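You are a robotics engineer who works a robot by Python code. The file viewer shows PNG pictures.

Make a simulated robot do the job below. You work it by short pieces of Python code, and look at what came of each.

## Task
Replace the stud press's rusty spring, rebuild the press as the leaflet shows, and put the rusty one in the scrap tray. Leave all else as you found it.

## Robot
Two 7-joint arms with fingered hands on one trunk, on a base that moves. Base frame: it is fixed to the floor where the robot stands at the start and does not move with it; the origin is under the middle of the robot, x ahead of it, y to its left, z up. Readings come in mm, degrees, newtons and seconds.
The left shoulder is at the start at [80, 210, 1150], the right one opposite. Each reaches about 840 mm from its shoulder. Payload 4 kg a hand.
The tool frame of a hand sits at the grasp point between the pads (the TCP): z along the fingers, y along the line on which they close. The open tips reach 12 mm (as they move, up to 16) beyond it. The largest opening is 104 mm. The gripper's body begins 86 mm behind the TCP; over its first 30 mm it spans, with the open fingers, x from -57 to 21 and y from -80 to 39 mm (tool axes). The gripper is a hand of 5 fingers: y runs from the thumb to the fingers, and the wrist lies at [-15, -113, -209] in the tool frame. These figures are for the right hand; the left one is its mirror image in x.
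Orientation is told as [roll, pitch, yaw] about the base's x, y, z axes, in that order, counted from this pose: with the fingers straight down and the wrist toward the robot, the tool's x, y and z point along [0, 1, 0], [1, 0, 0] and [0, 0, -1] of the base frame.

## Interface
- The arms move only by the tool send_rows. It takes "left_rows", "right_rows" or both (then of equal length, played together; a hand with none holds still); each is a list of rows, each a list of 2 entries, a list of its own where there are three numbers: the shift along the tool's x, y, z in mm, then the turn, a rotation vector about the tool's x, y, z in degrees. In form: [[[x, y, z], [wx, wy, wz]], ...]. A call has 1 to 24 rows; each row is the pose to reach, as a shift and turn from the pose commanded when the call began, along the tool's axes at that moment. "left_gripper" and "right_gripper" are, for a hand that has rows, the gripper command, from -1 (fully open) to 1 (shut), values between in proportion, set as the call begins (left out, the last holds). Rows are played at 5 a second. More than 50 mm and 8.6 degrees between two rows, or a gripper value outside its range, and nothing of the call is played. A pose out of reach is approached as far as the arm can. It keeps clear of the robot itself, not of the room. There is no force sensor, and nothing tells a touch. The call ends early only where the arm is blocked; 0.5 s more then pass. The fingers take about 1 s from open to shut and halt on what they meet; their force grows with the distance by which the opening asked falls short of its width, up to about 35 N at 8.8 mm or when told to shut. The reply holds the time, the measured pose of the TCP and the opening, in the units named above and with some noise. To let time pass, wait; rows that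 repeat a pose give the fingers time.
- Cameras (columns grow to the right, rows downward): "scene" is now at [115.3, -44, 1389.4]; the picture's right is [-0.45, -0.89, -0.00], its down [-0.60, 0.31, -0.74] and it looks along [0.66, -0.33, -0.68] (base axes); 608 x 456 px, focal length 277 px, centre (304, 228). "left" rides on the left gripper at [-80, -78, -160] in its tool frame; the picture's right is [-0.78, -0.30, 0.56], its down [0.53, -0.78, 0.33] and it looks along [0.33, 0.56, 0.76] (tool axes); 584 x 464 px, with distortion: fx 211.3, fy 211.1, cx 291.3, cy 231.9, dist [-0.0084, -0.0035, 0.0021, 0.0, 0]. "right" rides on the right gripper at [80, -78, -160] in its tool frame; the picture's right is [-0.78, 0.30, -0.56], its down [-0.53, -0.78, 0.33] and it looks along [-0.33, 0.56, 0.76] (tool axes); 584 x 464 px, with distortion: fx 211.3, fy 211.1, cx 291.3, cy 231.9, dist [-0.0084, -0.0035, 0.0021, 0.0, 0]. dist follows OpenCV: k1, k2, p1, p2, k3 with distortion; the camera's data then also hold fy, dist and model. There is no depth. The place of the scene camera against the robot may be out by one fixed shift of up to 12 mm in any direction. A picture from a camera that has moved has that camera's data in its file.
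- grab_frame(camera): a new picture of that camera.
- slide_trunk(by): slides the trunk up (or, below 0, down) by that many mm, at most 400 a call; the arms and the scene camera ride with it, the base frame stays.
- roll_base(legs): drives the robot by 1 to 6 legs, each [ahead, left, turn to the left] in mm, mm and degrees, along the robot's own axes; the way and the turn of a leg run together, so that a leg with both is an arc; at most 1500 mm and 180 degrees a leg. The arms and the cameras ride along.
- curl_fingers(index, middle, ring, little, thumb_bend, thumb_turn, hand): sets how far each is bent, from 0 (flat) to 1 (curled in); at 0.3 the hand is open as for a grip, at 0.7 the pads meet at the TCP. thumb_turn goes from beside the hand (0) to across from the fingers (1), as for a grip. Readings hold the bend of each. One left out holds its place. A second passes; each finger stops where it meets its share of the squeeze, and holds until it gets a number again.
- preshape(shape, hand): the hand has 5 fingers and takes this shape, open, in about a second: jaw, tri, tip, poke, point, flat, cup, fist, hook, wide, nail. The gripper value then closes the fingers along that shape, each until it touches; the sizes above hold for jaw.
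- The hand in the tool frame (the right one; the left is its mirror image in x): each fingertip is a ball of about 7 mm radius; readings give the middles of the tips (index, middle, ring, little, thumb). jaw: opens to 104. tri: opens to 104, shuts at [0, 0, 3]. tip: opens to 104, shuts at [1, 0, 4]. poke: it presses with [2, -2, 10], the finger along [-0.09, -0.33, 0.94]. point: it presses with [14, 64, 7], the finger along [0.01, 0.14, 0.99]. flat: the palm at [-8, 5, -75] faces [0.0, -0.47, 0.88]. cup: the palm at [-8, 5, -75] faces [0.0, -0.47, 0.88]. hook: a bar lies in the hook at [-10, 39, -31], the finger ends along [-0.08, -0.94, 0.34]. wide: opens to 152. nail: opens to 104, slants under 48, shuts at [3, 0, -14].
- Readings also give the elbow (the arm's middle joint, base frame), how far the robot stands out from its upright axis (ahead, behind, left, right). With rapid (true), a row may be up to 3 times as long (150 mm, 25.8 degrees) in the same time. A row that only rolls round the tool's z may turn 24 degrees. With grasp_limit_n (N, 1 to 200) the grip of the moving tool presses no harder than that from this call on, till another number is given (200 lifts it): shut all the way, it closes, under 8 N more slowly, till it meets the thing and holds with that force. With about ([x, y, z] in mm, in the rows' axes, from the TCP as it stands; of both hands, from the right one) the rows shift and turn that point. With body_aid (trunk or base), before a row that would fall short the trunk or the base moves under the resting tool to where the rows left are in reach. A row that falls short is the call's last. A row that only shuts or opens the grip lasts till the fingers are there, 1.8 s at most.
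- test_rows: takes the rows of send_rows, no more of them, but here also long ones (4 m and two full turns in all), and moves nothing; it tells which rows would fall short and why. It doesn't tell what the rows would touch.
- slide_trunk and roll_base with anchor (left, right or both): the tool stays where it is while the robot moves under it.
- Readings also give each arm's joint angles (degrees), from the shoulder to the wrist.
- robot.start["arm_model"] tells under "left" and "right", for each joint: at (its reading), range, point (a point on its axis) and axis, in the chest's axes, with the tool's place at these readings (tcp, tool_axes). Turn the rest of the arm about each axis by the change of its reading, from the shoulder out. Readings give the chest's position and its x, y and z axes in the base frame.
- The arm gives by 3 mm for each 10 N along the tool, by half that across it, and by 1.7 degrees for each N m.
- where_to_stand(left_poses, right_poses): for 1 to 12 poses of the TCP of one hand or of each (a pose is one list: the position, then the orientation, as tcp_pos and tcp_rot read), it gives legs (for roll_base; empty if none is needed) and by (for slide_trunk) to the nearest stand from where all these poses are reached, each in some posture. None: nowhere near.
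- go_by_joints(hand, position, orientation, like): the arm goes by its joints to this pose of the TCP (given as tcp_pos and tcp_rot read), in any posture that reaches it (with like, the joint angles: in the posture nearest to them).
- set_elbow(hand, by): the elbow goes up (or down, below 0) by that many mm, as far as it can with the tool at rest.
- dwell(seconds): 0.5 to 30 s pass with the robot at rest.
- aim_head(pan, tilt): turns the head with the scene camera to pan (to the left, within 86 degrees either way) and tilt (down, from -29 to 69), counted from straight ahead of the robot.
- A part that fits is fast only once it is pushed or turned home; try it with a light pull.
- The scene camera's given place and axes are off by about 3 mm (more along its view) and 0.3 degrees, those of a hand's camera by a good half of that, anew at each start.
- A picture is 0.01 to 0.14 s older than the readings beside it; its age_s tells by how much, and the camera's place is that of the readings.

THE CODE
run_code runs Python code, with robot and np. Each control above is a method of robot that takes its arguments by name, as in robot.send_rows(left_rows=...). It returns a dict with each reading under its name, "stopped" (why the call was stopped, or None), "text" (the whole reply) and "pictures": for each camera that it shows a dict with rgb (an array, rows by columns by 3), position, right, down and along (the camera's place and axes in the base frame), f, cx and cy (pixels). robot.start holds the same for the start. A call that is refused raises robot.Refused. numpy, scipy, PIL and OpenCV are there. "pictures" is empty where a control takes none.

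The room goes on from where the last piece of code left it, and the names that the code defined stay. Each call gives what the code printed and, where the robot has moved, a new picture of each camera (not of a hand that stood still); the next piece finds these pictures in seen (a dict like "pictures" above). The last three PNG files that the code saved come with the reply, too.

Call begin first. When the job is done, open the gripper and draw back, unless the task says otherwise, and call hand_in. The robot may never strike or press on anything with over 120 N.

Request:
begin()

```text
The code runs in /workdir/runs/start0.
t: 0.0
left_tcp_pos: [574.2, -41.0, 1077.6]
left_tcp_rot: [0.1, 0.0, 0.0]
left_grip_width: 103.7
left_shape: jaw
left_bend: [0.3, 0.3, 0.3, 0.3, 0.3, 0.97]
left_fingertips: [[-6.2, 57.7, 3.0], [11.0, 59.5, 4.0], [27.7, 59.4, 0.4], [42.5, 57.3, -18.8], [0.6, -59.5, 1.5]]
left_joint angles: [-28.7, 72.0, -5.1, 70.7, -14.5, -109.7, 22.7]
left_elbow: [323.0, 78.6, 1038.1]
right_tcp_pos: [313.2, -412.0, 1039.3]
right_tcp_rot: [0.0, 0.1, 0.0]
right_grip_width: 103.7
right_shape: jaw
right_bend: [0.3, 0.3, 0.3, 0.3, 0.3, 0.97]
right_fingertips: [[5.5, 57.8, 2.6], [-10.7, 59.1, 3.7], [-27.3, 59.0, 0.0], [-42.9, 56.9, -19.0], [0.1, -59.2, 2.7]]
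right_joint angles: [91.6, 59.5, -32.3, 120.2, 76.9, -115.3, 3.1]
right_elbow: [60.0, -462.2, 981.5]
trunk travel left (down, up): [-525.0, 315.0]
robot x, y, heading: [-2.1, -0.1, -0.1]
stands out: [651.0, 270.0, 296.0, 529.0]
chest position: [3.1, -1.6, 1150.1]
chest axes: [[1.0, 0.0, -0.0022], [0.0, 1.0, 0.0017], [0.0022, -0.0017, 1.0]]
head pan, tilt: [-26.9, 42.3]
at 0 s; pictures: scene, right, left
```

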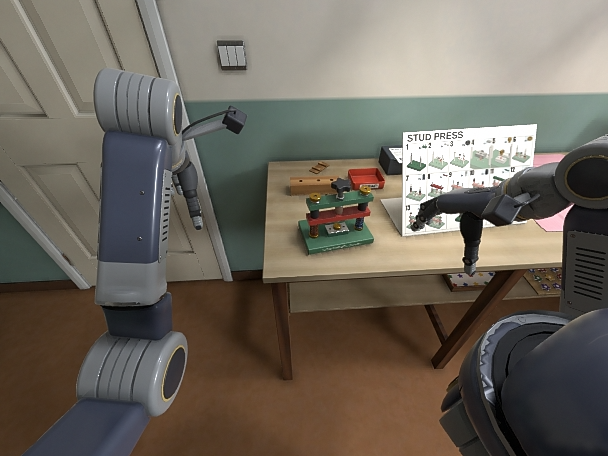

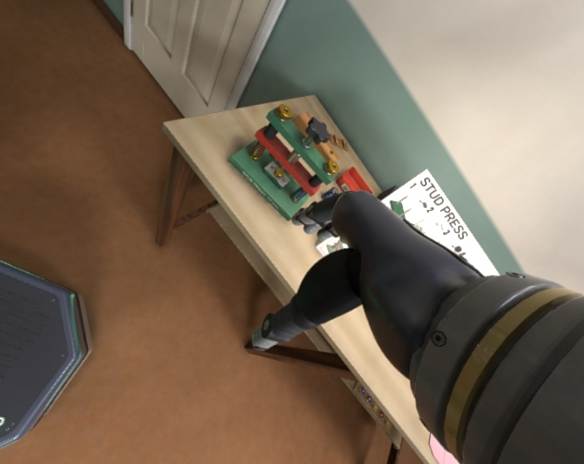

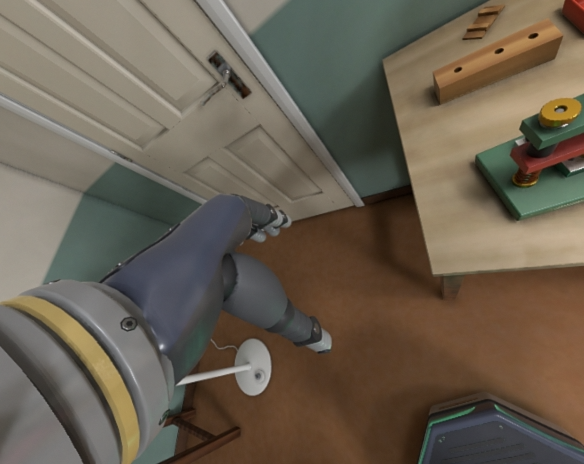

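```python
import numpy as np, cv2, json
from PIL import Image
s=robot.start
print(s.keys())
for k,v in s.items():
    if k not in('pictures','text'): print(k, v)
for c,p in s['pictures'].items():
    print(c,{k:v for k,v in p.items() if k!='rgb'})
im=s['pictures']['scene']['rgb']
Image.fromarray(im[110:270,250:560]).resize((1550,800),Image.LANCZOS).save('a.png')
```

```text
dict_keys(['stopped', 'text', 't', 'left_tcp_pos', 'left_tcp_rot', 'left_grip_width', 'left_shape', 'left_bend', 'left_fingertips', 'left_joint angles', 'left_elbow', 'right_tcp_pos', 'right_tcp_rot', 'right_grip_width', 'right_shape', 'right_bend', 'right_fingertips', 'right_joint angles', 'right_elbow', 'trunk travel left (down, up)', 'robot x, y, heading', 'stands out', 'chest position', 'chest axes', 'head pan, tilt', 'pictures', 'arm_model'])
stopped None
t 0.0
left_tcp_pos [574.2, -41.0, 1077.6]
left_tcp_rot [0.1, 0.0, 0.0]
left_grip_width 103.7
left_shape jaw
left_bend [0.3, 0.3, 0.3, 0.3, 0.3, 0.97]
left_fingertips [[-6.2, 57.7, 3.0], [11.0, 59.5, 4.0], [27.7, 59.4, 0.4], [42.5, 57.3, -18.8], [0.6, -59.5, 1.5]]
left_joint angles [-28.7, 72.0, -5.1, 70.7, -14.5, -109.7, 22.7]
left_elbow [323.0, 78.6, 1038.1]
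right_tcp_pos [313.2, -412.0, 1039.3]
right_tcp_rot [0.0, 0.1, 0.0]
right_grip_width 103.7
right_shape jaw
right_bend [0.3, 0.3, 0.3, 0.3, 0.3, 0.97]
right_fingertips [[5.5, 57.8, 2.6], [-10.7, 59.1, 3.7], [-27.3, 59.0, 0.0], [-42.9, 56.9, -19.0], [0.1, -59.2, 2.7]]
right_joint angles [91.6, 59.5, -32.3, 120.2, 76.9, -115.3, 3.1]
right_elbow [60.0, -462.2, 981.5]
trunk travel left (down, up) [-525.0, 315.0]
robot x, y, heading [-2.1, -0.1, -0.1]
stands out [651.0, 270.0, 296.0, 529.0]
chest position [3.1, -1.6, 1150.1]
chest axes [[1.0, 0.0, -0.0022], [0.0, 1.0, 0.0017], [0.0022, -0.0017, 1.0]]
head pan, tilt [-26.9, 42.3]
arm_model {'left': {'at': [-28.68, 72.04, -5.06, 70.68, -14.47, -109.71, 22.7], 'range': [[-107.0, 107.0], [-66.0, 124.0], [-147.0, 147.0], [2.0, 147.0], [-164.0, 164.0], [-115.0, 115.0], [-172.0, 172.0]], 'point': [[77.3, 212.0, 69.9], [77.5, 211.9, -0.1], [152.7, 170.8, -27.6], [323.6, 79.3, -110.8], [356.2, 51.7, -22.5], [455.9, -22.1, 139.5], [498.2, -22.2, 83.7]], 'axis': [[-0.0022, 0.0017, 1.0], [-0.48, -0.8773, 0.0004], [-0.8352, 0.4571, 0.3057], [-0.5018, -0.861, -0.0836], [-0.4886, 0.3618, -0.7939], [-0.3074, -0.923, -0.2314], [-0.6039, 0.0013, 0.797]], 'slides': [False, False, False, False, False, False, False], 'tcp': [569.9, -37.5, -69.4], 'tool_axes': [[-0.0001, 1.0, -0.0017], [1.0, 0.0001, 0.0027], [0.0027, -0.0017, -1.0]]}, 'right': {'at': [91.58, 59.48, -32.26, 120.18, 76.92, -115.3, 3.08], 'range': [[-107.0, 107.0], [-66.0, 124.0], [-147.0, 147.0], [2.0, 147.0], [-164.0, 164.0], [-115.0, 115.0], [-172.0, 172.0]], 'point': [[77.3, -208.0, 70.6], [77.5, -208.1, 0.6], [75.5, -285.7, -45.0], [60.3, -457.8, -165.9], [99.7, -433.6, -79.4], [193.8, -423.3, 101.3], [236.1, -423.4, 45.5]], 'axis': [[0.0022, -0.0017, -1.0], [-0.9996, 0.0276, -0.0022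], [-0.0226, -0.862, -0.5064], [-0.8538, -0.2468, 0.4584], [0.461, 0.0506, 0.886], [0.0424, -0.9985, 0.035], [0.6043, -0.0023, -0.7968]], 'slides': [False, False, False, False, False, False, False], 'tcp': [307.9, -408.9, -107.6], 'tool_axes': [[0.0004, 1.0, -0.0026], [1.0, -0.0004, 0.0031], [0.0031, -0.0026, -1.0]]}}
scene {'position': array([ 115.3,  -44. , 1389.4]), 'right': array([-4.518e-01, -8.921e-01, -5.000e-04]), 'down': array([-0.6022,  0.3054, -0.7376]), 'along': array([ 0.6582, -0.3329, -0.6752]), 'f': 277.2, 'cx': 304.0, 'cy': 228.0, 'age_s': 0.051}
right {'position': array([ 235.4, -331.8, 1199.8]), 'right': array([ 0.2955, -0.7769,  0.5558]), 'down': array([-0.7774, -0.5338, -0.3327]), 'along': array([ 0.5552, -0.3337, -0.7618]), 'f': 211.3, 'cx': 291.3, 'cy': 231.9, 'fy': 211.1, 'dist': array([-0.0084, -0.0035,  0.0021,  0.    ,  0.    ]), 'model': 'radial', 'age_s': 0.033}
left {'position': array([ 498.3, -121.3, 1237.3]), 'right': array([-0.2964, -0.7754, -0.5576]), 'down': array([-0.7782,  0.5345, -0.3296]), 'along': array([ 0.5537,  0.3362, -0.7618]), 'f': 211.3, 'cx': 291.3, 'cy': 231.9, 'fy': 211.1, 'dist': array([-0.0084, -0.0035,  0.0021,  0.    ,  0.    ]), 'model': 'radial', 'age_s': 0.036}
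at 0 s; pictures: a.png
```

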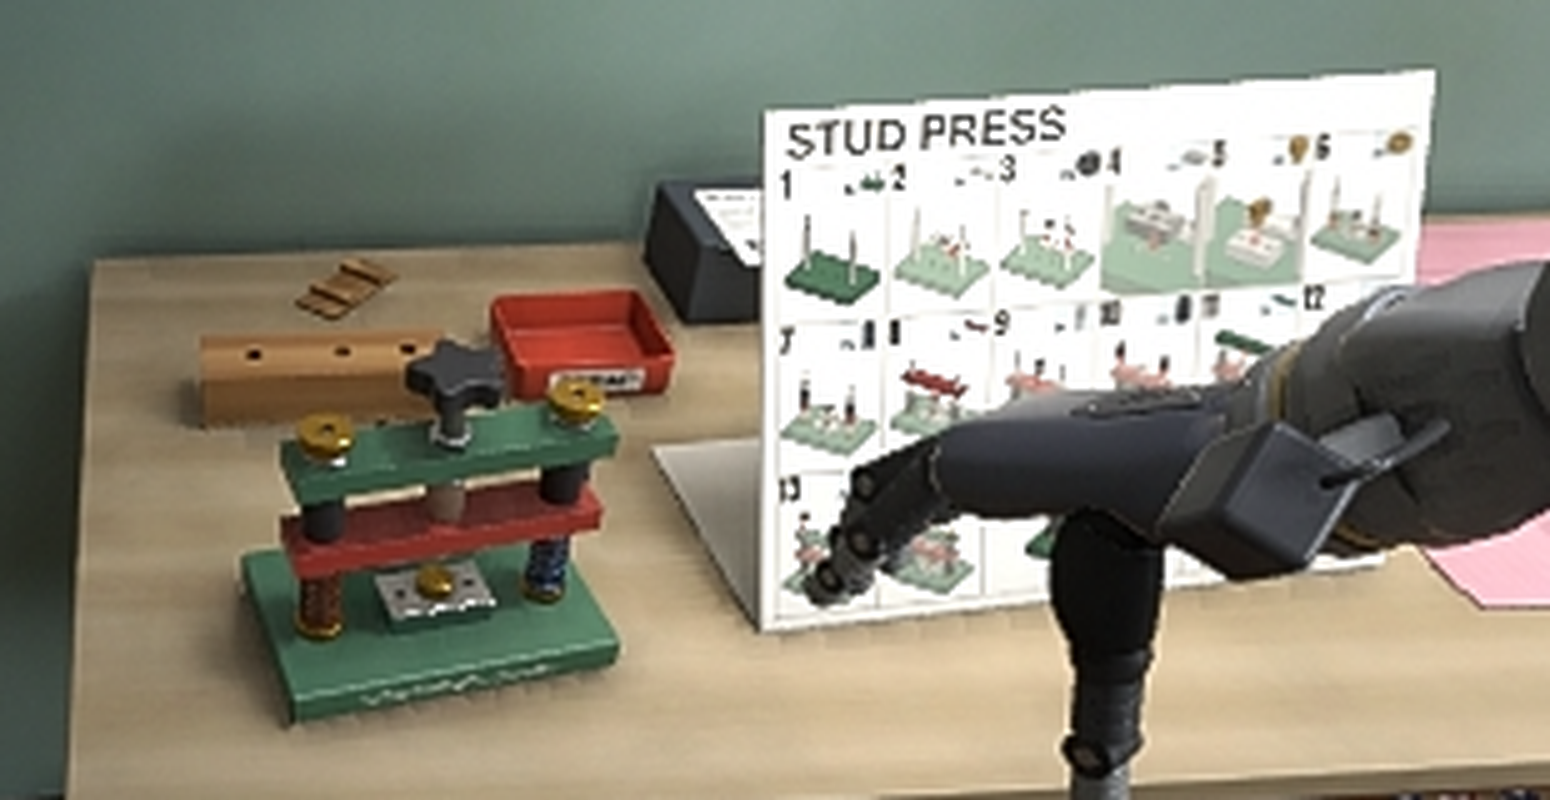

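```python
lib = r'''
import numpy as np, cv2, pickle, os
from PIL import Image, ImageDraw
from scipy.spatial.transform import Rotation as Rot, Slerp
np.set_printoptions(precision=1, suppress=True, linewidth=160)
R0=np.array([[0,1,0],[1,0,0],[0,0,-1.]]).T
def rpy2R(r): return Rot.from_euler('xyz',r,degrees=True).as_matrix()@R0
def R2rpy(R): return Rot.from_matrix(R@R0.T).as_euler('xyz',degrees=True)
def Rz(a): return Rot.from_euler('z',a,degrees=True).as_matrix()
def Rax(ax,a):
    ax=np.array(ax,float); return Rot.from_rotvec(ax/np.linalg.norm(ax)*np.radians(a)).as_matrix()
def Kof(p):
    K=np.array([[p['f'],0,p['cx']],[0,p.get('fy',p['f']),p['cy']],[0,0,1.]]); d=np.array(p.get('dist',np.zeros(5)),float); return K,d
def camR(p):
    M=np.array([p['right'],p['down'],p['along']],float).T
    U,S,Vt=np.linalg.svd(M); return U@Vt
def ray(p,uv):
    K,d=Kof(p); n=cv2.undistortPoints(np.array([[uv]],float),K,d)[0,0]
    v=camR(p)@np.array([n[0],n[1],1.]); return np.array(p['position'],float),v/np.linalg.norm(v)
def proj(p,X):
    X=np.atleast_2d(np.array(X,float)); K,d=Kof(p)
    Y=(X-np.array(p['position']))@camR(p)
    uv,_=cv2.projectPoints(Y,np.zeros(3),np.zeros(3),K,d); return uv[:,0,:].squeeze()
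def onz(p,uv,z):
    o,v=ray(p,uv); return o+v*(z-o[2])/v[2]
def tri(obs):
    A=np.zeros((3,3));b=np.zeros(3);rs=[]
    for p,uv in obs:
        o,v=ray(p,uv); M=np.eye(3)-np.outer(v,v); A+=M;b+=M@o; rs.append((o,M))
    X=np.linalg.solve(A,b); return X,np.array([np.linalg.norm(M@(X-o)) for o,M in rs])
def crop(p,box,name='a.png',k=None,grid=True,marks=None):
    x0,y0,x1,y1=[int(v) for v in box]; im=p['rgb'] if isinstance(p,dict) else p
    x0=max(x0,0);y0=max(y0,0);x1=min(x1,im.shape[1]);y1=min(y1,im.shape[0])
    if k is None: k=max(1,int(min(1300/(x1-x0),1000/(y1-y0))))
    I=Image.fromarray(im[y0:y1,x0:x1]).resize(((x1-x0)*k,(y1-y0)*k),Image.BICUBIC); D=ImageDraw.Draw(I)
    if grid:
        st=10 if k>=5 else 20 if k>=3 else 50
        for x in range((x0//st+1)*st,x1,st):
            X=(x-x0+.5)*k; D.line([X,0,X,8],fill=(255,255,0)); D.text((X+2,8),str(x),fill=(255,255,0))
            for y in range((y0//st+1)*st,y1,st):
                Y=(y-y0+.5)*k; D.ellipse([X-1,Y-1,X+1,Y+1],fill=(0,255,255))
        for y in range((y0//st+1)*st,y1,st):
            Y=(y-y0+.5)*k; D.line([0,Y,8,Y],fill=(255,255,0)); D.text((10,Y-5),str(y),fill=(255,255,0))
    if marks is not None:
        for m in np.atleast_2d(marks):
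            X=(m[0]-x0+.5)*k;Y=(m[1]-y0+.5)*k; D.ellipse([X-2,Y-2,X+2,Y+2],fill=(255,0,255))
    if name: I.save(name)
    return I
'''
open('lib.py','w').write(lib); exec(lib)
S0=robot.start['pictures']
crop(S0['scene'],(255,150,400,290),'a.png')
crop(S0['left'],(370,0,584,300),'b.png')
crop(S0['right'],(150,80,400,260),'c.png')
```

```text
at 0 s; pictures: a.png, b.png, c.png
```

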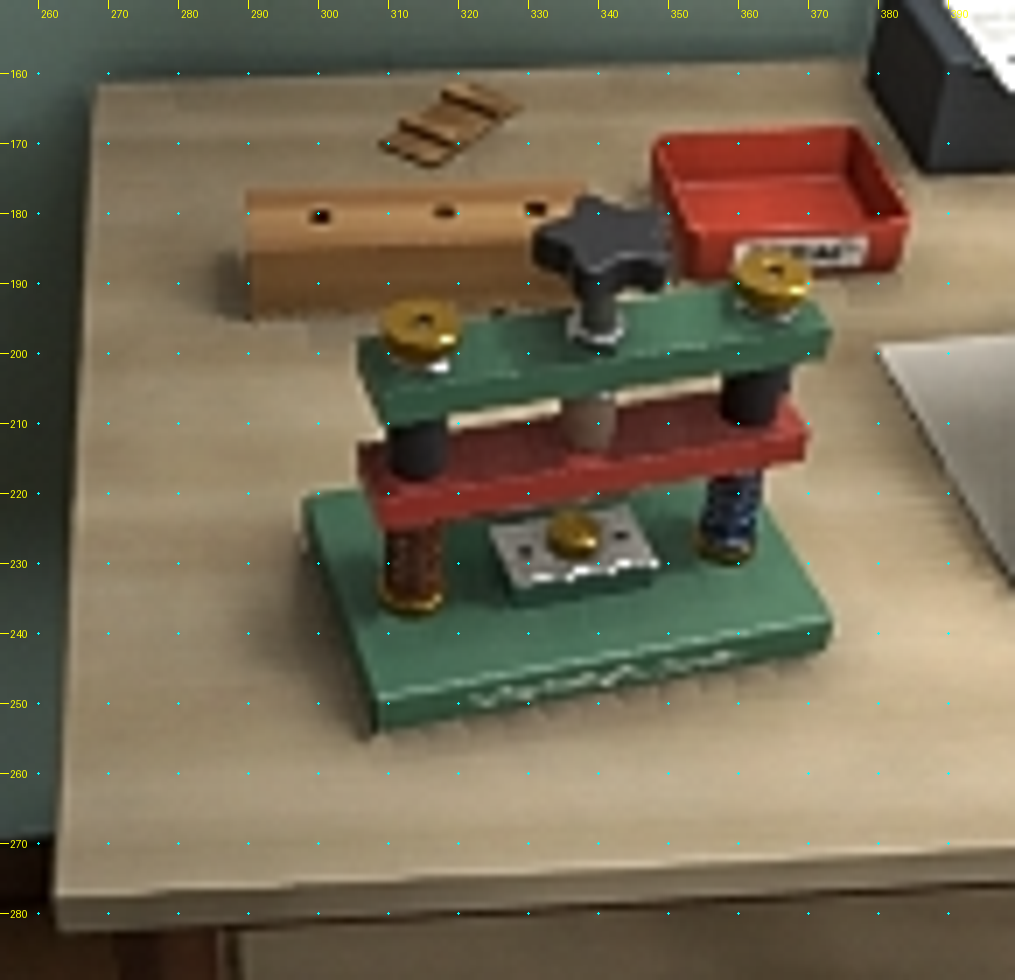

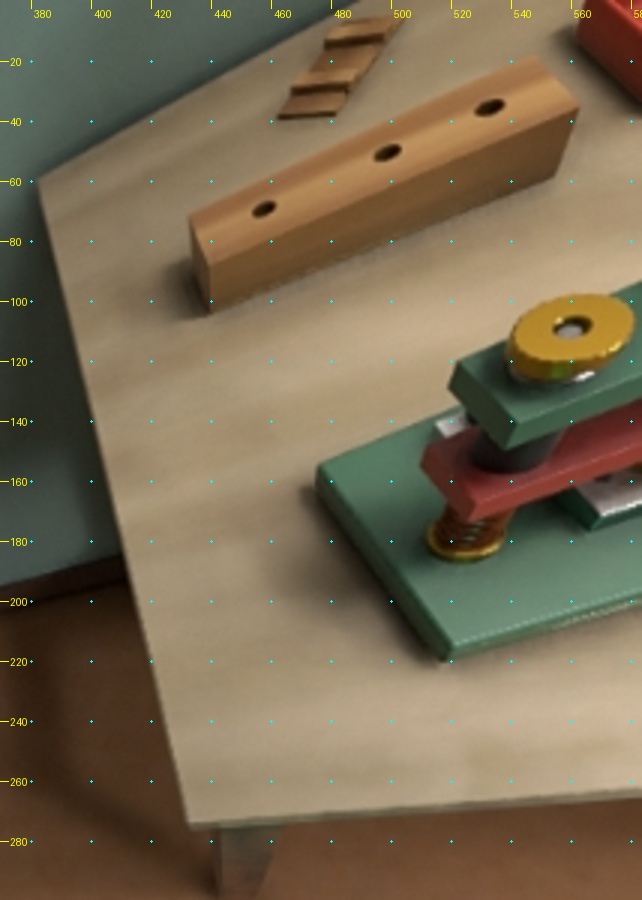

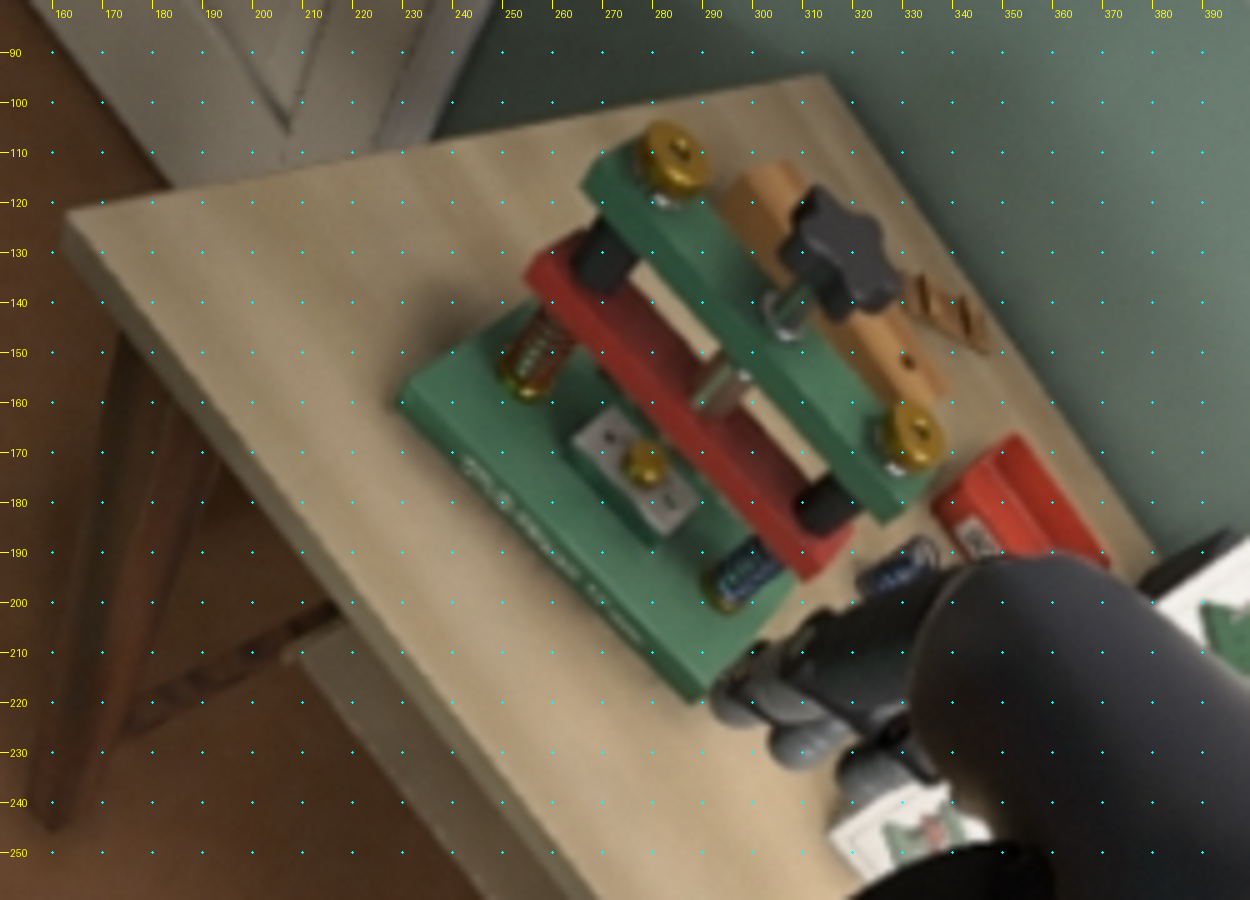

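```python
sc,L,Rr=S0['scene'],S0['left'],S0['right']
print('table FL',tri([(sc,(262.5,277.5)),(L,(432.5,273.5)),(Rr,(163,122))]))
print('table BL',tri([(sc,(268,161.5)),(L,(382.5,59)),(Rr,(314,94.5))]))
print('nutL',tri([(sc,(315,195)),(L,(560,108.5)),(Rr,(285.5,109.5))]))
print('nutR',tri([(sc,(365,188)),(Rr,(333.5,165.5))]))
print('knob',tri([(sc,(340.5,182.5)),(Rr,(319.5,129))]))
print('base FL top',tri([(sc,(308,249)),(L,(519,215)),(Rr,(231,156))]))
print('base FR top',tri([(sc,(373,238)),(Rr,(290,216))]))
print('hole1',tri([(sc,(300.3,180.3)),(L,(457.5,69))]))
print('hole3',tri([(sc,(331,179.3)),(L,(533,35)),(Rr,(331,151.5))]))
```

```text
table FL (array([ 571.2, -149.9,  799.1]), array([2.8, 0.7, 2.3]))
table BL (array([1132.2, -386.6,  803.6]), array([2.1, 0.8, 1.3]))
nutL (array([ 629.6, -333. ,  968.2]), array([3.3, 1.8, 2. ]))
nutR (array([ 586.5, -462.5,  975.7]), array([1.3, 1.3]))
knob (array([ 610. , -399.1,  997.5]), array([1., 1.]))
base FL top (array([ 588.6, -294. ,  821.5]), array([2.2, 0.9, 1.5]))
base FR top (array([ 527.6, -470.2,  841.9]), array([2.9, 2.9]))
hole1 (array([ 895.6, -423.6,  832.2]), array([0., 0.]))
hole3 (array([ 836.3, -515.4,  847. ]), array([3.5, 1.5, 2.1]))
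at 0 s; pictures: none, as the robot has not moved
```

```python
lib2 = r'''
ST={'r':None}; CMD={}
def upd(r):
    ST['r']=r; return r
def meas(h):
    r=ST['r']; return np.array(r[h+'_tcp_pos'],float), rpy2R(r[h+'_tcp_rot'])
def sync(h=None):
    for k in ([h] if h else ['left','right']): CMD[k]=meas(k)
def show(h=None):
    r=ST['r']
    for k in ([h] if h else ['left','right']):
        print(k,'t',r['t'],'pos',r[k+'_tcp_pos'],'rot',r[k+'_tcp_rot'],'w',r[k+'_grip_width'],'err',np.array(r[k+'_tcp_pos'])-CMD[k][0],'J',r[k+'_joint angles'],'stop',r['stopped'])
def rel_rows(h,poses):
    p0,Q0=CMD[h]
    return [[(Q0.T@(np.array(p)-p0)).tolist(), np.degrees(Rot.from_matrix(Q0.T@Q).as_rotvec()).tolist()] for p,Q in poses]
def interp(p0,Q0,p1,Q1,step=40,astep=7.5):
    rv=Rot.from_matrix(Q0.T@Q1).as_rotvec()
    n=int(max(1,np.ceil(np.linalg.norm(p1-p0)/step-1e-6),np.ceil(np.degrees(np.linalg.norm(rv))/astep-1e-6)))
    return [(p0+(p1-p0)*i/n, Q0@Rot.from_rotvec(rv*i/n).as_matrix()) for i in range(1,n+1)]
def play(h,poses,grip=None,quiet=True,**kw):
    i=0
    while i<len(poses):
        n=min(24,len(poses)-i)
        # keep turn of a call under 170 deg
        tot=0;Qp=CMD[h][1]
        for j in range(n):
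            tot+=np.degrees(np.linalg.norm(Rot.from_matrix(Qp.T@poses[i+j][1]).as_rotvec()));Qp=poses[i+j][1]
            if tot>170: n=j;break
        ch=poses[i:i+n]; a={h+'_rows':rel_rows(h,ch)}
        if grip is not None and i==0: a[h+'_gripper']=float(grip)
        r=upd(robot.send_rows(**a,**kw))
        if r['stopped']:
            print('STOPPED',r['stopped']); print(r['text'][:500]); sync(h); return False
        CMD[h]=(np.array(ch[-1][0],float),ch[-1][1]); i+=n
    return True
def go(h,pos=None,R=None,step=40,astep=7.5,grip=None,**kw):
    p0,Q0=CMD[h]; p1=p0 if pos is None else np.array(pos,float); Q1=Q0 if R is None else (rpy2R(R) if np.shape(R)==(3,) else R)
    return play(h,interp(p0,Q0,p1,Q1,step,astep),grip,**kw)
def mv(h,d,**kw): return go(h,CMD[h][0]+np.array(d,float),**kw)
def grip(h,g,n=1,**kw): return play(h,[CMD[h]]*n,grip=g,**kw)
def test(h,poses):
    poses=[(np.array(p,float),rpy2R(Q) if np.shape(Q)==(3,) else Q) for p,Q in poses]
    r=robot.test_rows(**{h+'_rows':rel_rows(h,poses)}); return r['text']
def gj(h,pos,R,like=None):
    rp=list(R) if np.shape(R)==(3,) else R2rpy(R).tolist()
    kw={} if like is None else {'like':list(like)}
    r=upd(robot.go_by_joints(hand=h,position=[float(v) for v in pos],orientation=[float(v) for v in rp],**kw))
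    if r['stopped']: print('STOPPED',r['stopped']); sync(h)
    else: CMD[h]=(np.array(pos,float),rpy2R(rp))
    return r
def snap(c):
    r=robot.grab_frame(camera=c); upd(r) if 'left_tcp_pos' in r else None
    return r['pictures'][c]
def head(pan,tilt): return upd(robot.aim_head(pan=pan,tilt=tilt))
'''
open('lib2.py','w').write(lib2); exec(lib2)
upd(robot.start); sync()
for n,uv in dict(leafBL=(402,236),leafBack=(380,199),trayFL=(352,189),trayFR=(383,188),box=(387,174),blockFL=(290,195),plate=(318,167),pink=(546,231)).items():
    print(n,onz(sc,uv,800))
print('leaf TL',tri([(sc,(402.5,132)),(Rr,(427,169))]))
print(robot.where_to_stand(right_poses=[[610,-400,1000,0,0,-20],[850,-500,830,0,0,-20]],left_poses=[[610,-400,1000,0,0,-20]])['text'])
```

```text
leafBL [ 522.3 -585.   800. ]
leafBack [ 703.9 -644.5  800. ]
trayFL [ 800.8 -591.   800. ]
trayFR [ 753.8 -698.   800. ]
box [ 825.  -775.1  800. ]
blockFL [ 870.6 -369.3  800. ]
plate [ 997.7 -555.6  800. ]
pink [ 337.1 -999.6  800. ]
leaf TL (array([ 651.2, -617.8, 1071.1]), array([0.6, 0.6]))
legs: [[225.0, -150.0, 0.0]]
by: 0.0
at 0 s; pictures: scene
```

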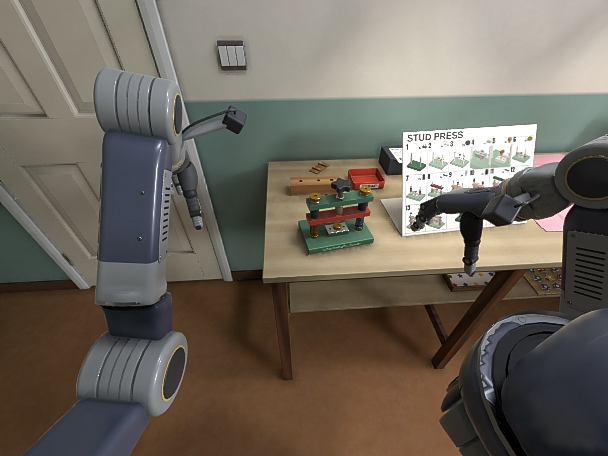

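```python
go('left',[400,200,1120],[0,0,0]); show('left')
go('right',[300,-380,1100],[0,0,0]); show('right')
r=upd(robot.roll_base(legs=[[0,0,-20],[190,-150,0]])); print(r['text']); sync()
head(-20,45)
```

```text
left t 2.8 pos [399.5, 201.1, 1119.6] rot [0.1, 0.0, 0.0] w 103.7 err [-0.5  1.1 -0.4] J [-52.8, 96.9, 45.6, 118.6, -83.0, -109.9, -60.3] stop None
right t 4.1 pos [296.9, -378.4, 1101.2] rot [0.1, 0.1, -0.1] w 103.7 err [-3.1  1.6  1.2] J [93.0, 75.4, -29.3, 120.7, 93.2, -114.9, 18.1] stop None
t: 7.6
left_tcp_pos: [568.8, -152.8, 1119.9]
left_tcp_rot: [0.2, 0.2, -20.3]
left_grip_width: 103.7
left_shape: jaw
left_bend: [0.3, 0.3, 0.3, 0.3, 0.3, 0.97]
left_fingertips: [[-6.2, 57.7, 3.0], [11.0, 59.5, 4.0], [27.7, 59.4, 0.4], [42.5, 57.3, -18.8], [0.6, -59.5, 1.5]]
left_joint angles: [-52.9, 96.7, 45.7, 118.9, -82.9, -109.9, -60.5]
left_elbow: [346.6, -326.0, 1175.6]
right_tcp_pos: [272.7, -660.6, 1100.0]
right_tcp_rot: [0.1, 0.1, -20.3]
right_grip_width: 103.7
right_shape: jaw
right_bend: [0.3, 0.3, 0.3, 0.3, 0.3, 0.97]
right_fingertips: [[5.5, 57.8, 2.6], [-10.7, 59.1, 3.7], [-27.3, 59.0, 0.0], [-42.9, 56.9, -19.0], [0.1, -59.2, 2.7]]
right_joint angles: [93.1, 75.4, -29.2, 120.7, 93.3, -114.9, 18.1]
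right_elbow: [6.6, -685.0, 1057.1]
trunk travel left (down, up): [-527.0, 313.0]
robot x, y, heading: [125.6, -204.7, -20.1]
stands out: [475.0, 270.0, 299.0, 556.0]
chest position: [126.8, -205.0, 1152.4]
chest axes: [[0.9377, -0.3474, -0.0015], [0.3474, 0.9377, 0.0015], [0.0009, -0.0019, 1.0]]
head pan, tilt: [-26.9, 42.3]
at 9 s; pictures: scene, right, left
```

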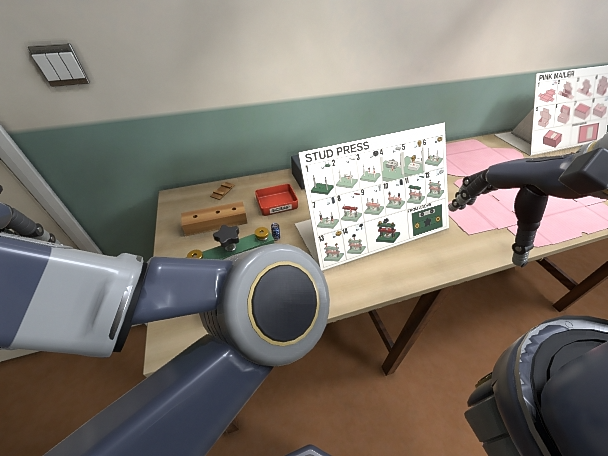

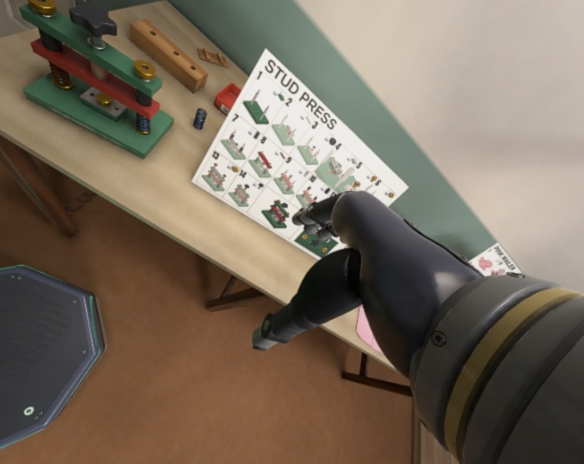

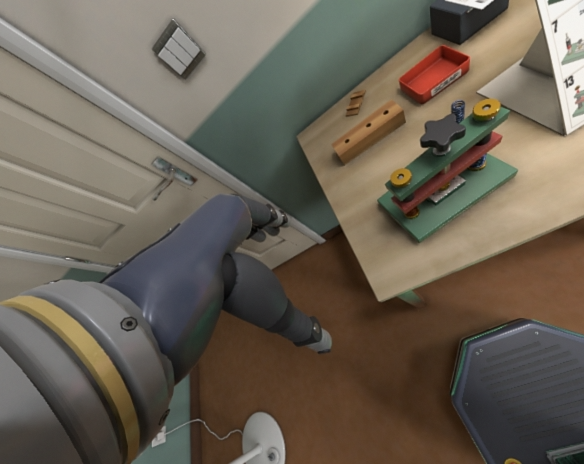

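```python
S1=dict(seen)
crop(S1['scene'],(290,115,460,275),'a.png')
crop(S1['right'],(180,40,420,270),'b.png')
```

```text
at 9 s; pictures: a.png, b.png
```

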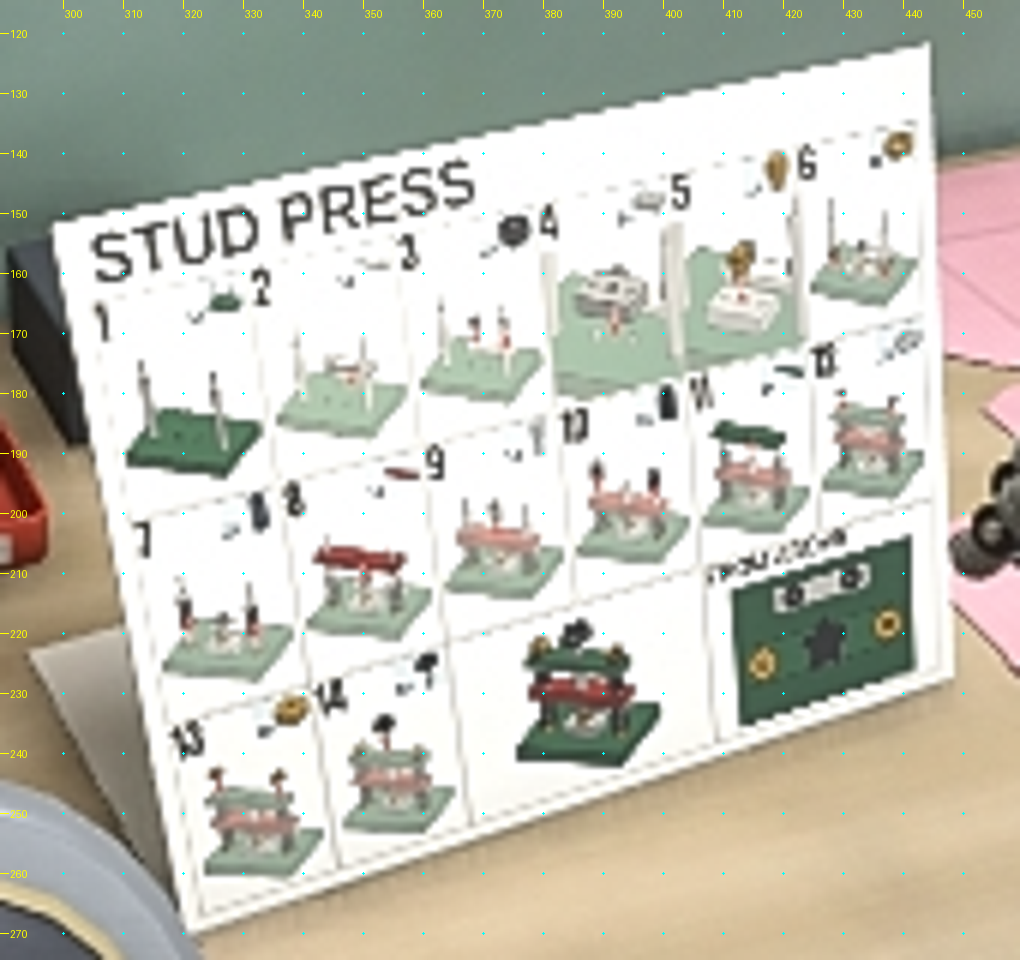

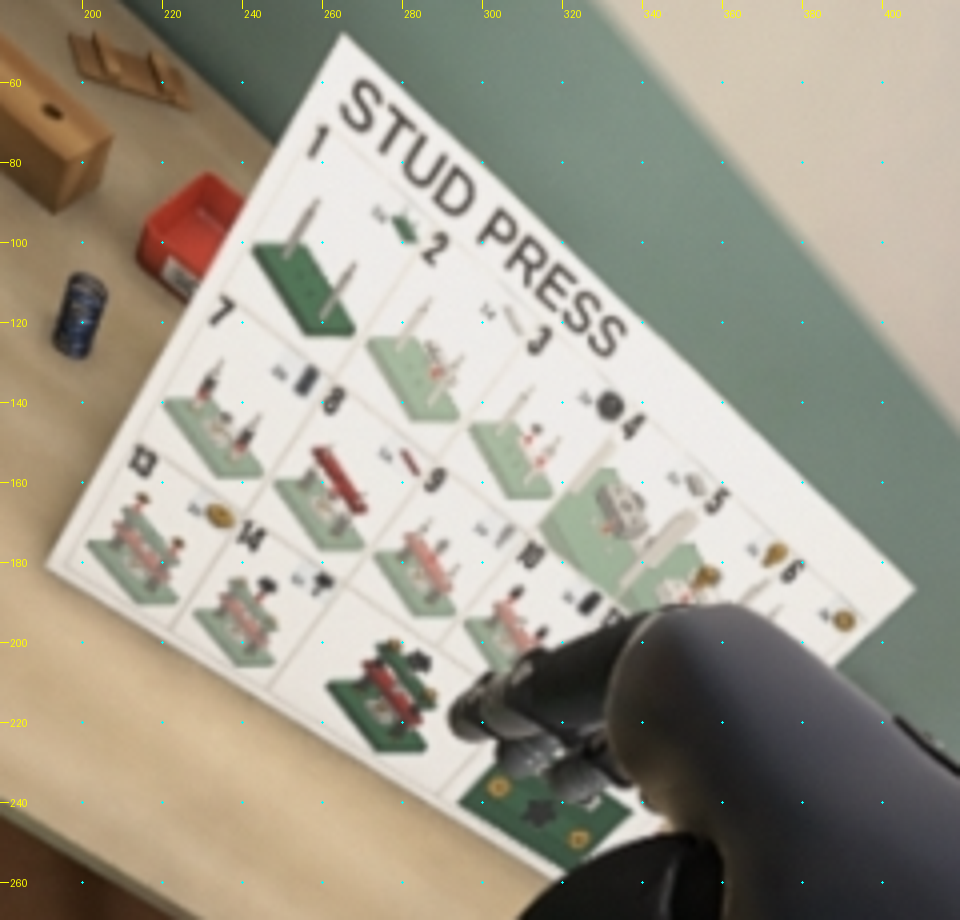

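```python
a,b=S1['scene'],S1['right']
TL=tri([(a,(298.3,151.5)),(b,(265,47.5)),(sc,(402.5,132))]);print(TL)
TR=tri([(a,(444.3,121.7)),(b,(408.3,186.5)),(sc,(537,124))]);print(TR)
BL=tri([(a,(321,270)),(b,(190.7,181)),(sc,(402,236))]);print(BL)
TL,TR,BL=TL[0],TR[0],BL[0]
lu=(TR-TL);lw=np.linalg.norm(lu);lu/=lw; lv=BL-TL; lh=np.linalg.norm(lv); lv/=lh; ln=np.cross(lv,lu)
print(lw,lh,lu*100,lv*100,ln*100, TR+lv*lh)
print('spring',tri([(a,(275.5,226)),(b,(201.5,110)),(S1['left'],(458,103))]))
```

```text
(array([ 662.5, -629.8, 1066.3]), array([0.7, 2.1, 2.3]))
(array([  523.3, -1008.8,  1071.6]), array([1., 3., 4.]))
(array([ 523.8, -584.7,  803.4]), array([1.7, 4.2, 3.3]))
403.7251794207843 300.68408495555315 [-34.5 -93.9   1.3] [-46.1  15.  -87.4] [-81.9  30.7  48.5] [ 384.6 -963.7  808.7]
spring (array([ 693.8, -566.6,  852.8]), array([5.1, 4.7, 1.6]))
at 9 s; pictures: none, as the robot has not moved
```

```python
lib3=r'''
from scipy.optimize import least_squares
AM=robot.start['arm_model']
def chest(r=None):
    r=r or ST['r']; A=np.array(r['chest axes'],float).T; U,S,Vt=np.linalg.svd(A); return np.array(r['chest position'],float),U@Vt
def fk(h,q,ch=None):
    m=AM[h]; c,A=ch or chest(); R=np.eye(3); t=np.zeros(3); pts=[]
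    for i in range(7):
        p=np.array(m['point'][i]); a=np.array(m['axis'][i]); pts.append(R@p+t)
        Ri=Rot.from_rotvec(a/np.linalg.norm(a)*np.radians(q[i]-m['at'][i])).as_matrix()
        t=R@(p-Ri@p)+t; R=R@Ri
    return c+A@(R@np.array(m['tcp'])+t), A@R@np.array(m['tool_axes']).T, c+np.array(pts)@A.T
def ik(h,pos,R,q0,ch=None,w=0.02):
    R=rpy2R(R) if np.shape(R)==(3,) else R
    rg=np.array(AM[h]['range']); q0=np.clip(np.array(q0,float),rg[:,0]+1.01,rg[:,1]-1.01); ch=ch or chest()
    def f(q):
        p,Q,_=fk(h,q,ch); return np.r_[p-pos,3*np.degrees(Rot.from_matrix(Q@R.T).as_rotvec()),w*(q-q0)]
    s=least_squares(f,q0,bounds=(rg[:,0]+1,rg[:,1]-1),max_nfev=60)
    return s.x,np.linalg.norm(s.fun[:6])
def J(h): return np.array(ST['r'][h+'_joint angles'],float)
'''
open('lib3.py','w').write(lib3); exec(lib3)
for h in ['left','right']:
    p,Q,pts=fk(h,J(h)); print(p,R2rpy(Q),meas(h)[0]); print(pts)
rng=np.random.default_rng(0)
def iks(h,pos,R,ch=None,n=12):
    rg=np.array(AM[h]['range']); out=[]
    for i in range(n):
        q,e=ik(h,np.array(pos,float),R,rng.uniform(rg[:,0],rg[:,1])*0.8,ch,w=0.003)
        if e<2: out.append((q,fk(h,q,ch)[2][3]))
    return out
for q,e in iks('left',[568,-153,1120],[0,0,-20]): print(q,e)
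c,A=chest()
print('high')
for q,e in iks('left',[630,-333,970],[0,0,-20],(c+[0,0,150],A)): print(q,e)
```

```text
[ 568.  -151.1 1121.1] [  0.   -0.  -20.3] [ 569.  -153.  1119.9]
[[ 273.1  -33.3 1222.5]
 [ 273.2  -33.3 1152.5]
 [ 299.  -118.9 1163.1]
 [ 345.9 -324.3 1173.8]
 [ 376.8 -242.3 1217.9]
 [ 466.7  -97.7 1330.2]
 [ 506.2 -112.3 1274.4]]
[ 271.  -657.8 1103.2] [ -0.   -0.  -20.3] [ 272.8 -660.8 1099.9]
[[ 127.2 -427.1 1222.6]
 [ 127.3 -427.2 1152.6]
 [  92.7 -507.1 1129.9]
 [   4.7 -685.6 1060.1]
 [  56.2 -655.4 1137.9]
 [ 159.4 -632.4 1312.4]
 [ 198.9 -647.  1256.5]]
[ -50.1   93.1   43.3  118.9  -79.8 -114.   -58.9] [ 361.  -320.9 1154.5]
[ -74.9  123.    58.6  118.9 -103.   -76.2  -58. ] [ 232.8 -288.  1307.2]
[ -50.1   93.1   43.3  118.9  -79.8 -114.   -58.9] [ 361.  -320.9 1154.5]
[-67.  112.4  54.7 118.9  84.8  88.7 120. ] [ 269.8 -315.5 1256.4]
[-63.7 108.2  52.8 118.9 -92.1 -93.9 -60.3] [ 287.2 -322.2 1234.8]
[  54.4   94.8  -44.7  118.9  -98.   110.6 -122. ] [ 513.9  146.5 1163.7]
[  77.4  123.   -58.6  118.9  -76.4   75.3 -123.7] [ 398.5  192.  1307.1]
[  77.4  123.   -58.6  118.9  -76.4   75.3 -123.7] [ 398.5  192.  1307.1]
[  51.9   92.5  -42.8  118.9   79.7 -114.    57.4] [ 521.9  135.6 1150.8]
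[ 66.9 109.  -53.2 118.9  93.3 -91.9  58.8] [ 459.   186.7 1238.9]
high
[105.2 -65.  -86.3  95.  130.5  54.6 154.1] [ 228.7 -302.8 1176.9]
[ -32.2   23.6   10.9   95.   163.    83.1 -162.2] [ 332.6 -116.9 1019.9]
[ -52.    27.5   37.4   95.   155.7   79.8 -171. ] [ 299.6 -155.7 1029.1]
[105.2 -65.  -86.3  95.  130.5  54.6 154.1] [ 228.7 -302.8 1176.9]
[-43.3  25.1  25.4  95.  -20.8 -81.5  13.2] [ 315.1 -136.7 1023.3]
[106.  -51.2 -99.5  95.  -42.4 -64.6 -14.8] [ 235.9 -263.  1112. ]
[ -32.2   23.6   10.9   95.   163.    83.1 -162.2] [ 332.6 -116.9 1019.9]
[ -52.    27.5   37.4   95.   155.7   79.8 -171. ] [ 299.6 -155.7 1029.1]
[-45.4  25.6  28.3  95.  -21.6 -81.2  12.3] [ 311.5 -141.  1024.4]
[-61.7  32.3  52.1  95.  -29.2 -76.7   2.8] [ 278.5 -184.2 1042.4]
[-68.2  38.4  64.   95.  -34.1 -73.   -3.5] [ 259.8 -213.2 1061.9]
at 9 s; pictures: none, as the robot has not moved
```

```python
r=upd(robot.slide_trunk(by=120)); sync()
sol=iks('left',[560,20,1150],[0,0,-10])
for q,e in sol: print(q,e)
q,e=ik('left',np.array([560,20,1150.]),[0,0,-10],[50,70,-40,110,60,-100,40]); print('pick',q,e,fk('left',q)[2][3])
r=gj('left',[560,20,1150],[0,0,-10],like=q); show(); print(r['left_elbow'])
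head(-10,55)
```

```text
[  86.5   61.3  -40.4  130.    69.2 -114.    25.5] [ 364.   205.5 1114.1]
[-24.1 110.4  72.5 130.  100.   94.8  82.8] [ 461.6 -245.8 1370.7]
[ -20.    99.4   68.   130.   -74.  -106.2  -94.5] [ 487.2 -240.5 1313.2]
[ -88.9  -65.   135.1  130.    72.5 -108.8   27.4] [ 347.1  221.8 1131.9]
[ -88.9  -65.   135.1  130.    72.5 -108.8   27.4] [ 347.1  221.8 1131.9]
[-23.5 108.6  71.8 130.  -79.1 -96.7 -96.8] [ 466.1 -245.8 1361.5]
[  88.9   63.1  -42.7  130.    70.9 -111.4   26.5] [ 355.4  214.1 1122.9]
[ -16.7   91.9   64.5  130.   -69.3 -114.   -91.7] [ 501.4 -229.1 1272.9]
[106.   84.  -60.3 130.   84.4 -85.5  32.2] [ 277.8  264.  1230.5]
[  86.5   61.3  -40.4  130.    69.2 -114.    25.5] [ 364.   205.5 1114.1]
pick [  86.5   61.3  -40.4  130.    69.2 -114.    25.5] 0.007200907508338447 [ 364.   205.5 1114.1]
left t 17.3 pos [559.1, 20.1, 1150.6] rot [0.2, 0.0, -9.8] w 103.7 err [-0.9  0.1  0.6] J [95.6, 69.4, -49.0, 130.4, 76.0, -103.4, 29.3] stop None
right t 17.3 pos [272.7, -659.9, 1221.0] rot [0.1, 0.1, -20.4] w 103.7 err [-0.1 -0.4  1.2] J [93.3, 75.5, -29.6, 120.5, 93.3, -114.6, 17.9] stop None
[329.1, 237.1, 1152.9]
at 18 s; pictures: scene, right, left
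```

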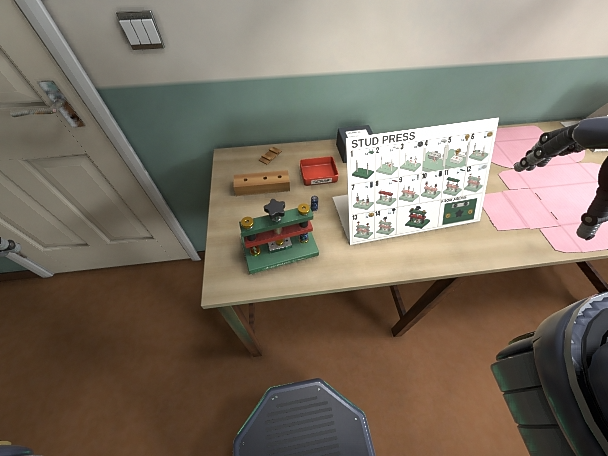

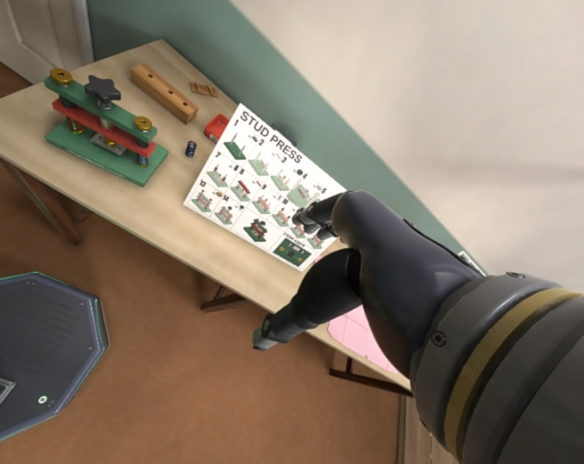

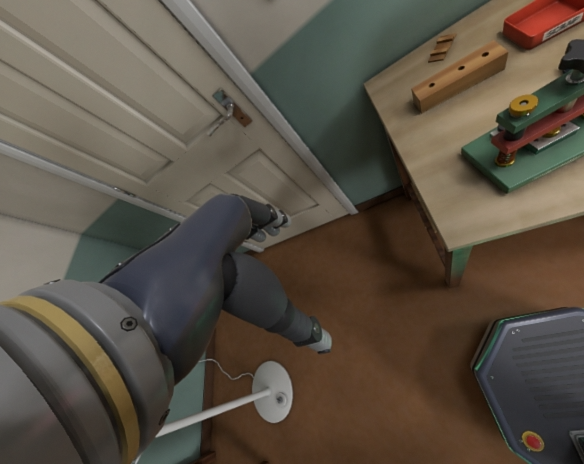

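```python
lib4=r'''
CAMP={'right':np.array([80,-78,-160.]),'left':np.array([-80,-78,-160.])}
def camtool(h):
    p=robot.start['pictures'][h]; Q=rpy2R(robot.start[h+'_tcp_rot']); return Q.T@camR(p)
def vcam(h,pos,R):
    p=dict(robot.start['pictures'][h]); M=R@camtool(h); p.update(position=pos+R@CAMP[h],right=M[:,0],down=M[:,1],along=M[:,2]); return p
def handpts(h):
    P=[[x,y,z] for x in(-58,24) for y in(-68,74) for z in(11,-60)]+[[x,y,z] for x in(-60,30) for y in(-90,45) for z in(-86,-129)]
    P+=[[x,y,z] for x in(-65,35) for y in(-165,-60) for z in(-170,-260)]+[[x,y,z] for x in(55,110) for y in(-105,-50) for z in(-140,-195)]
    P=np.array(P,float)
    if h=='left': P[:,0]*=-1
    return P
def rect(p,O,u,v,w,h,k=4):
    xs,ys=np.meshgrid(np.arange(int(w*k))/k,np.arange(int(h*k))/k)
    X=O+xs.reshape(-1,1)*u+ys.reshape(-1,1)*v
    Y=(X-p['position'])@camR(p); K,d=Kof(p); x=Y[:,0]/Y[:,2]; y=Y[:,1]/Y[:,2]; r2=x*x+y*y
    f=1+d[0]*r2+d[1]*r2*r2; xd=x*f+2*d[2]*x*y+d[3]*(r2+2*x*x); yd=y*f+d[2]*(r2+2*y*y)+2*d[3]*x*y
    mx=(K[0,0]*xd+K[0,2]).reshape(xs.shape).astype('f4'); my=(K[1,1]*yd+K[1,2]).reshape(xs.shape).astype('f4')
    return cv2.remap(p['rgb'],mx,my,cv2.INTER_CUBIC)
'''
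open('lib4.py','w').write(lib4); exec(lib4)
HP=handpts('right')
def findview(u,v,hw=60,hh=50,N=20000):
    T=TL+lu*u+lv*v; cs=np.array([T+lu*a+lv*b for a in(-hw,hw) for b in(-hh,hh)]+[T]); res=[]
    CT=camtool('right')
    for i in range(N):
        rp=[rng.uniform(-30,30),rng.uniform(-40,20),rng.uniform(-100,-10)]; R=rpy2R(rp)
        C=T+ln*rng.uniform(110,250)+lu*rng.uniform(-50,50)+lv*rng.uniform(-80,30); pos=C-R@CAMP['right']
        W=pos+HP@R.T
        if ((W-TL)@ln).min()<35 or W[:,2].min()<835: continue
        Y=(cs-C)@(R@CT)
        if Y[:,2].min()<20: continue
        uv=Y[:,:2]/Y[:,2:]*211+[291,232]
        if uv.min()<5 or uv[:,1].max()>455 or uv[:,0].max()>575: continue
        if ((uv[:,0]>245)&(uv[:,1]>185)).any(): continue
        res.append((min(np.linalg.norm(uv[0]-uv[1])/hh,np.linalg.norm(uv[2]-uv[3])/hh,np.linalg.norm(uv[0]-uv[2])/hw,np.linalg.norm(uv[1]-uv[3])/hw)/2,pos,rp))
    res.sort(key=lambda t:-t[0])
    for sco,pos,rp in res[:25]:
        q,e=ik('right',pos,rp,J('right'))
        if e<1: return sco,pos,np.array(rp),q,fk('right',q)[2][3]
VW={}
for k,(u,v) in dict(a=(80,170),b=(200,170),c=(320,170),d=(80,245),e=(290,245),f=(200,90)).items():
    VW[k]=findview(u,v); print(k,VW[k])
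```

```text
a (np.float64(1.1233591143214587), array([ 413.5, -680.9,  897. ]), array([  4.5,   3.4, -64.2]), array([ 88.9,  29.2, -88.6, 107.8,   6.7, -82.1,  52.5]), array([  61.8, -557. , 1010.5]))
b (np.float64(1.084605799996126), array([ 358.8, -825.2,  890.4]), array([ 15.4,  -6.1, -60.4]), array([ 93.4,  19.5, -52.7,  92. ,  28.8, -59.9,   4.1]), array([  78.6, -500.6,  985.6]))
c (np.float64(1.1275133782663853), array([ 307.8, -936.6,  879.3]), array([ 15.7,  -5.2, -55.7]), array([ 89.9,  41.2, -50.3,  62.8,  55.7, -53.9, -14.7]), array([  49.3, -596.8, 1038.5]))
d (np.float64(0.98484588727702), array([ 349.3, -688.3,  862. ]), array([  5.1,  -4.5, -65.1]), array([ 68.9, -14.7, -32.4, 112.8,  -7.8, -58.6,   7.6]), array([ 116.8, -333.8,  986.2]))
e (np.float64(1.0244074894959658), array([ 296.6, -890.9,  852.3]), array([  1. ,  -3.3, -59.2]), array([ 96.8,  31.2, -61.8,  79.4,  26.3, -54.6,   3. ]), array([  45.9, -549.1, 1011.1]))
f (np.float64(1.1912587277628226), array([ 402.3, -796.4,  929.3]), array([ 18.5,  -6.1, -72.6]), array([ 85.4,  18.4, -55.7, 101.1,  11. , -64.9,  32.6]), array([  90.2, -502.1,  984.2]))
at 18 s; pictures: none, as the robot has not moved
```

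```python
go('right',[310,-720,1000],[5,0,-60]); show('right')
LP={}
for k in 'afb':
    _,pos,rp,q,_=VW[k]
    ok=go('right',pos+ln*5,rp); show('right'); LP[k]=snap('right')
    if not ok: break
Image.fromarray(rect(LP['a'],TL,lu,lv,220,300,4)).save('a.png')
Image.fromarray(rect(LP['f'],TL+lu*100,lu,lv,260,200,5)).save('b.png')
Image.fromarray(rect(LP['b'],TL+lu*100+lv*90,lu,lv,260,210,5)).save('c.png')
```

```text
right t 20.7 pos [310.4, -721.3, 1000.7] rot [4.7, 0.1, -59.9] w 103.6 err [ 0.4 -1.3  0.7] J [102.2, 25.6, -66.1, 124.9, 21.4, -95.1, 20.7] stop None
right t 22.1 pos [410.5, -679.7, 899.4] rot [4.3, 3.4, -64.4] w 103.6 err [ 1.1 -0.4  0. ] J [81.3, 12.9, -69.4, 109.0, -3.5, -83.2, 35.9] stop None
right t 23.5 pos [398.9, -795.8, 933.5] rot [18.5, -6.1, -72.5] w 103.6 err [ 0.7 -1.   1.8] J [88.1, 19.3, -58.8, 102.5, 11.5, -65.7, 33.8] stop None
right t 24.5 pos [354.8, -825.6, 893.9] rot [15.1, -6.2, -60.4] w 103.6 err [ 0.1 -1.9  1.1] J [91.8, 18.4, -49.4, 93.2, 28.2, -61.5, 2.5] stop None
at 24 s; pictures: scene, right, a.png, b.png, c.png
```

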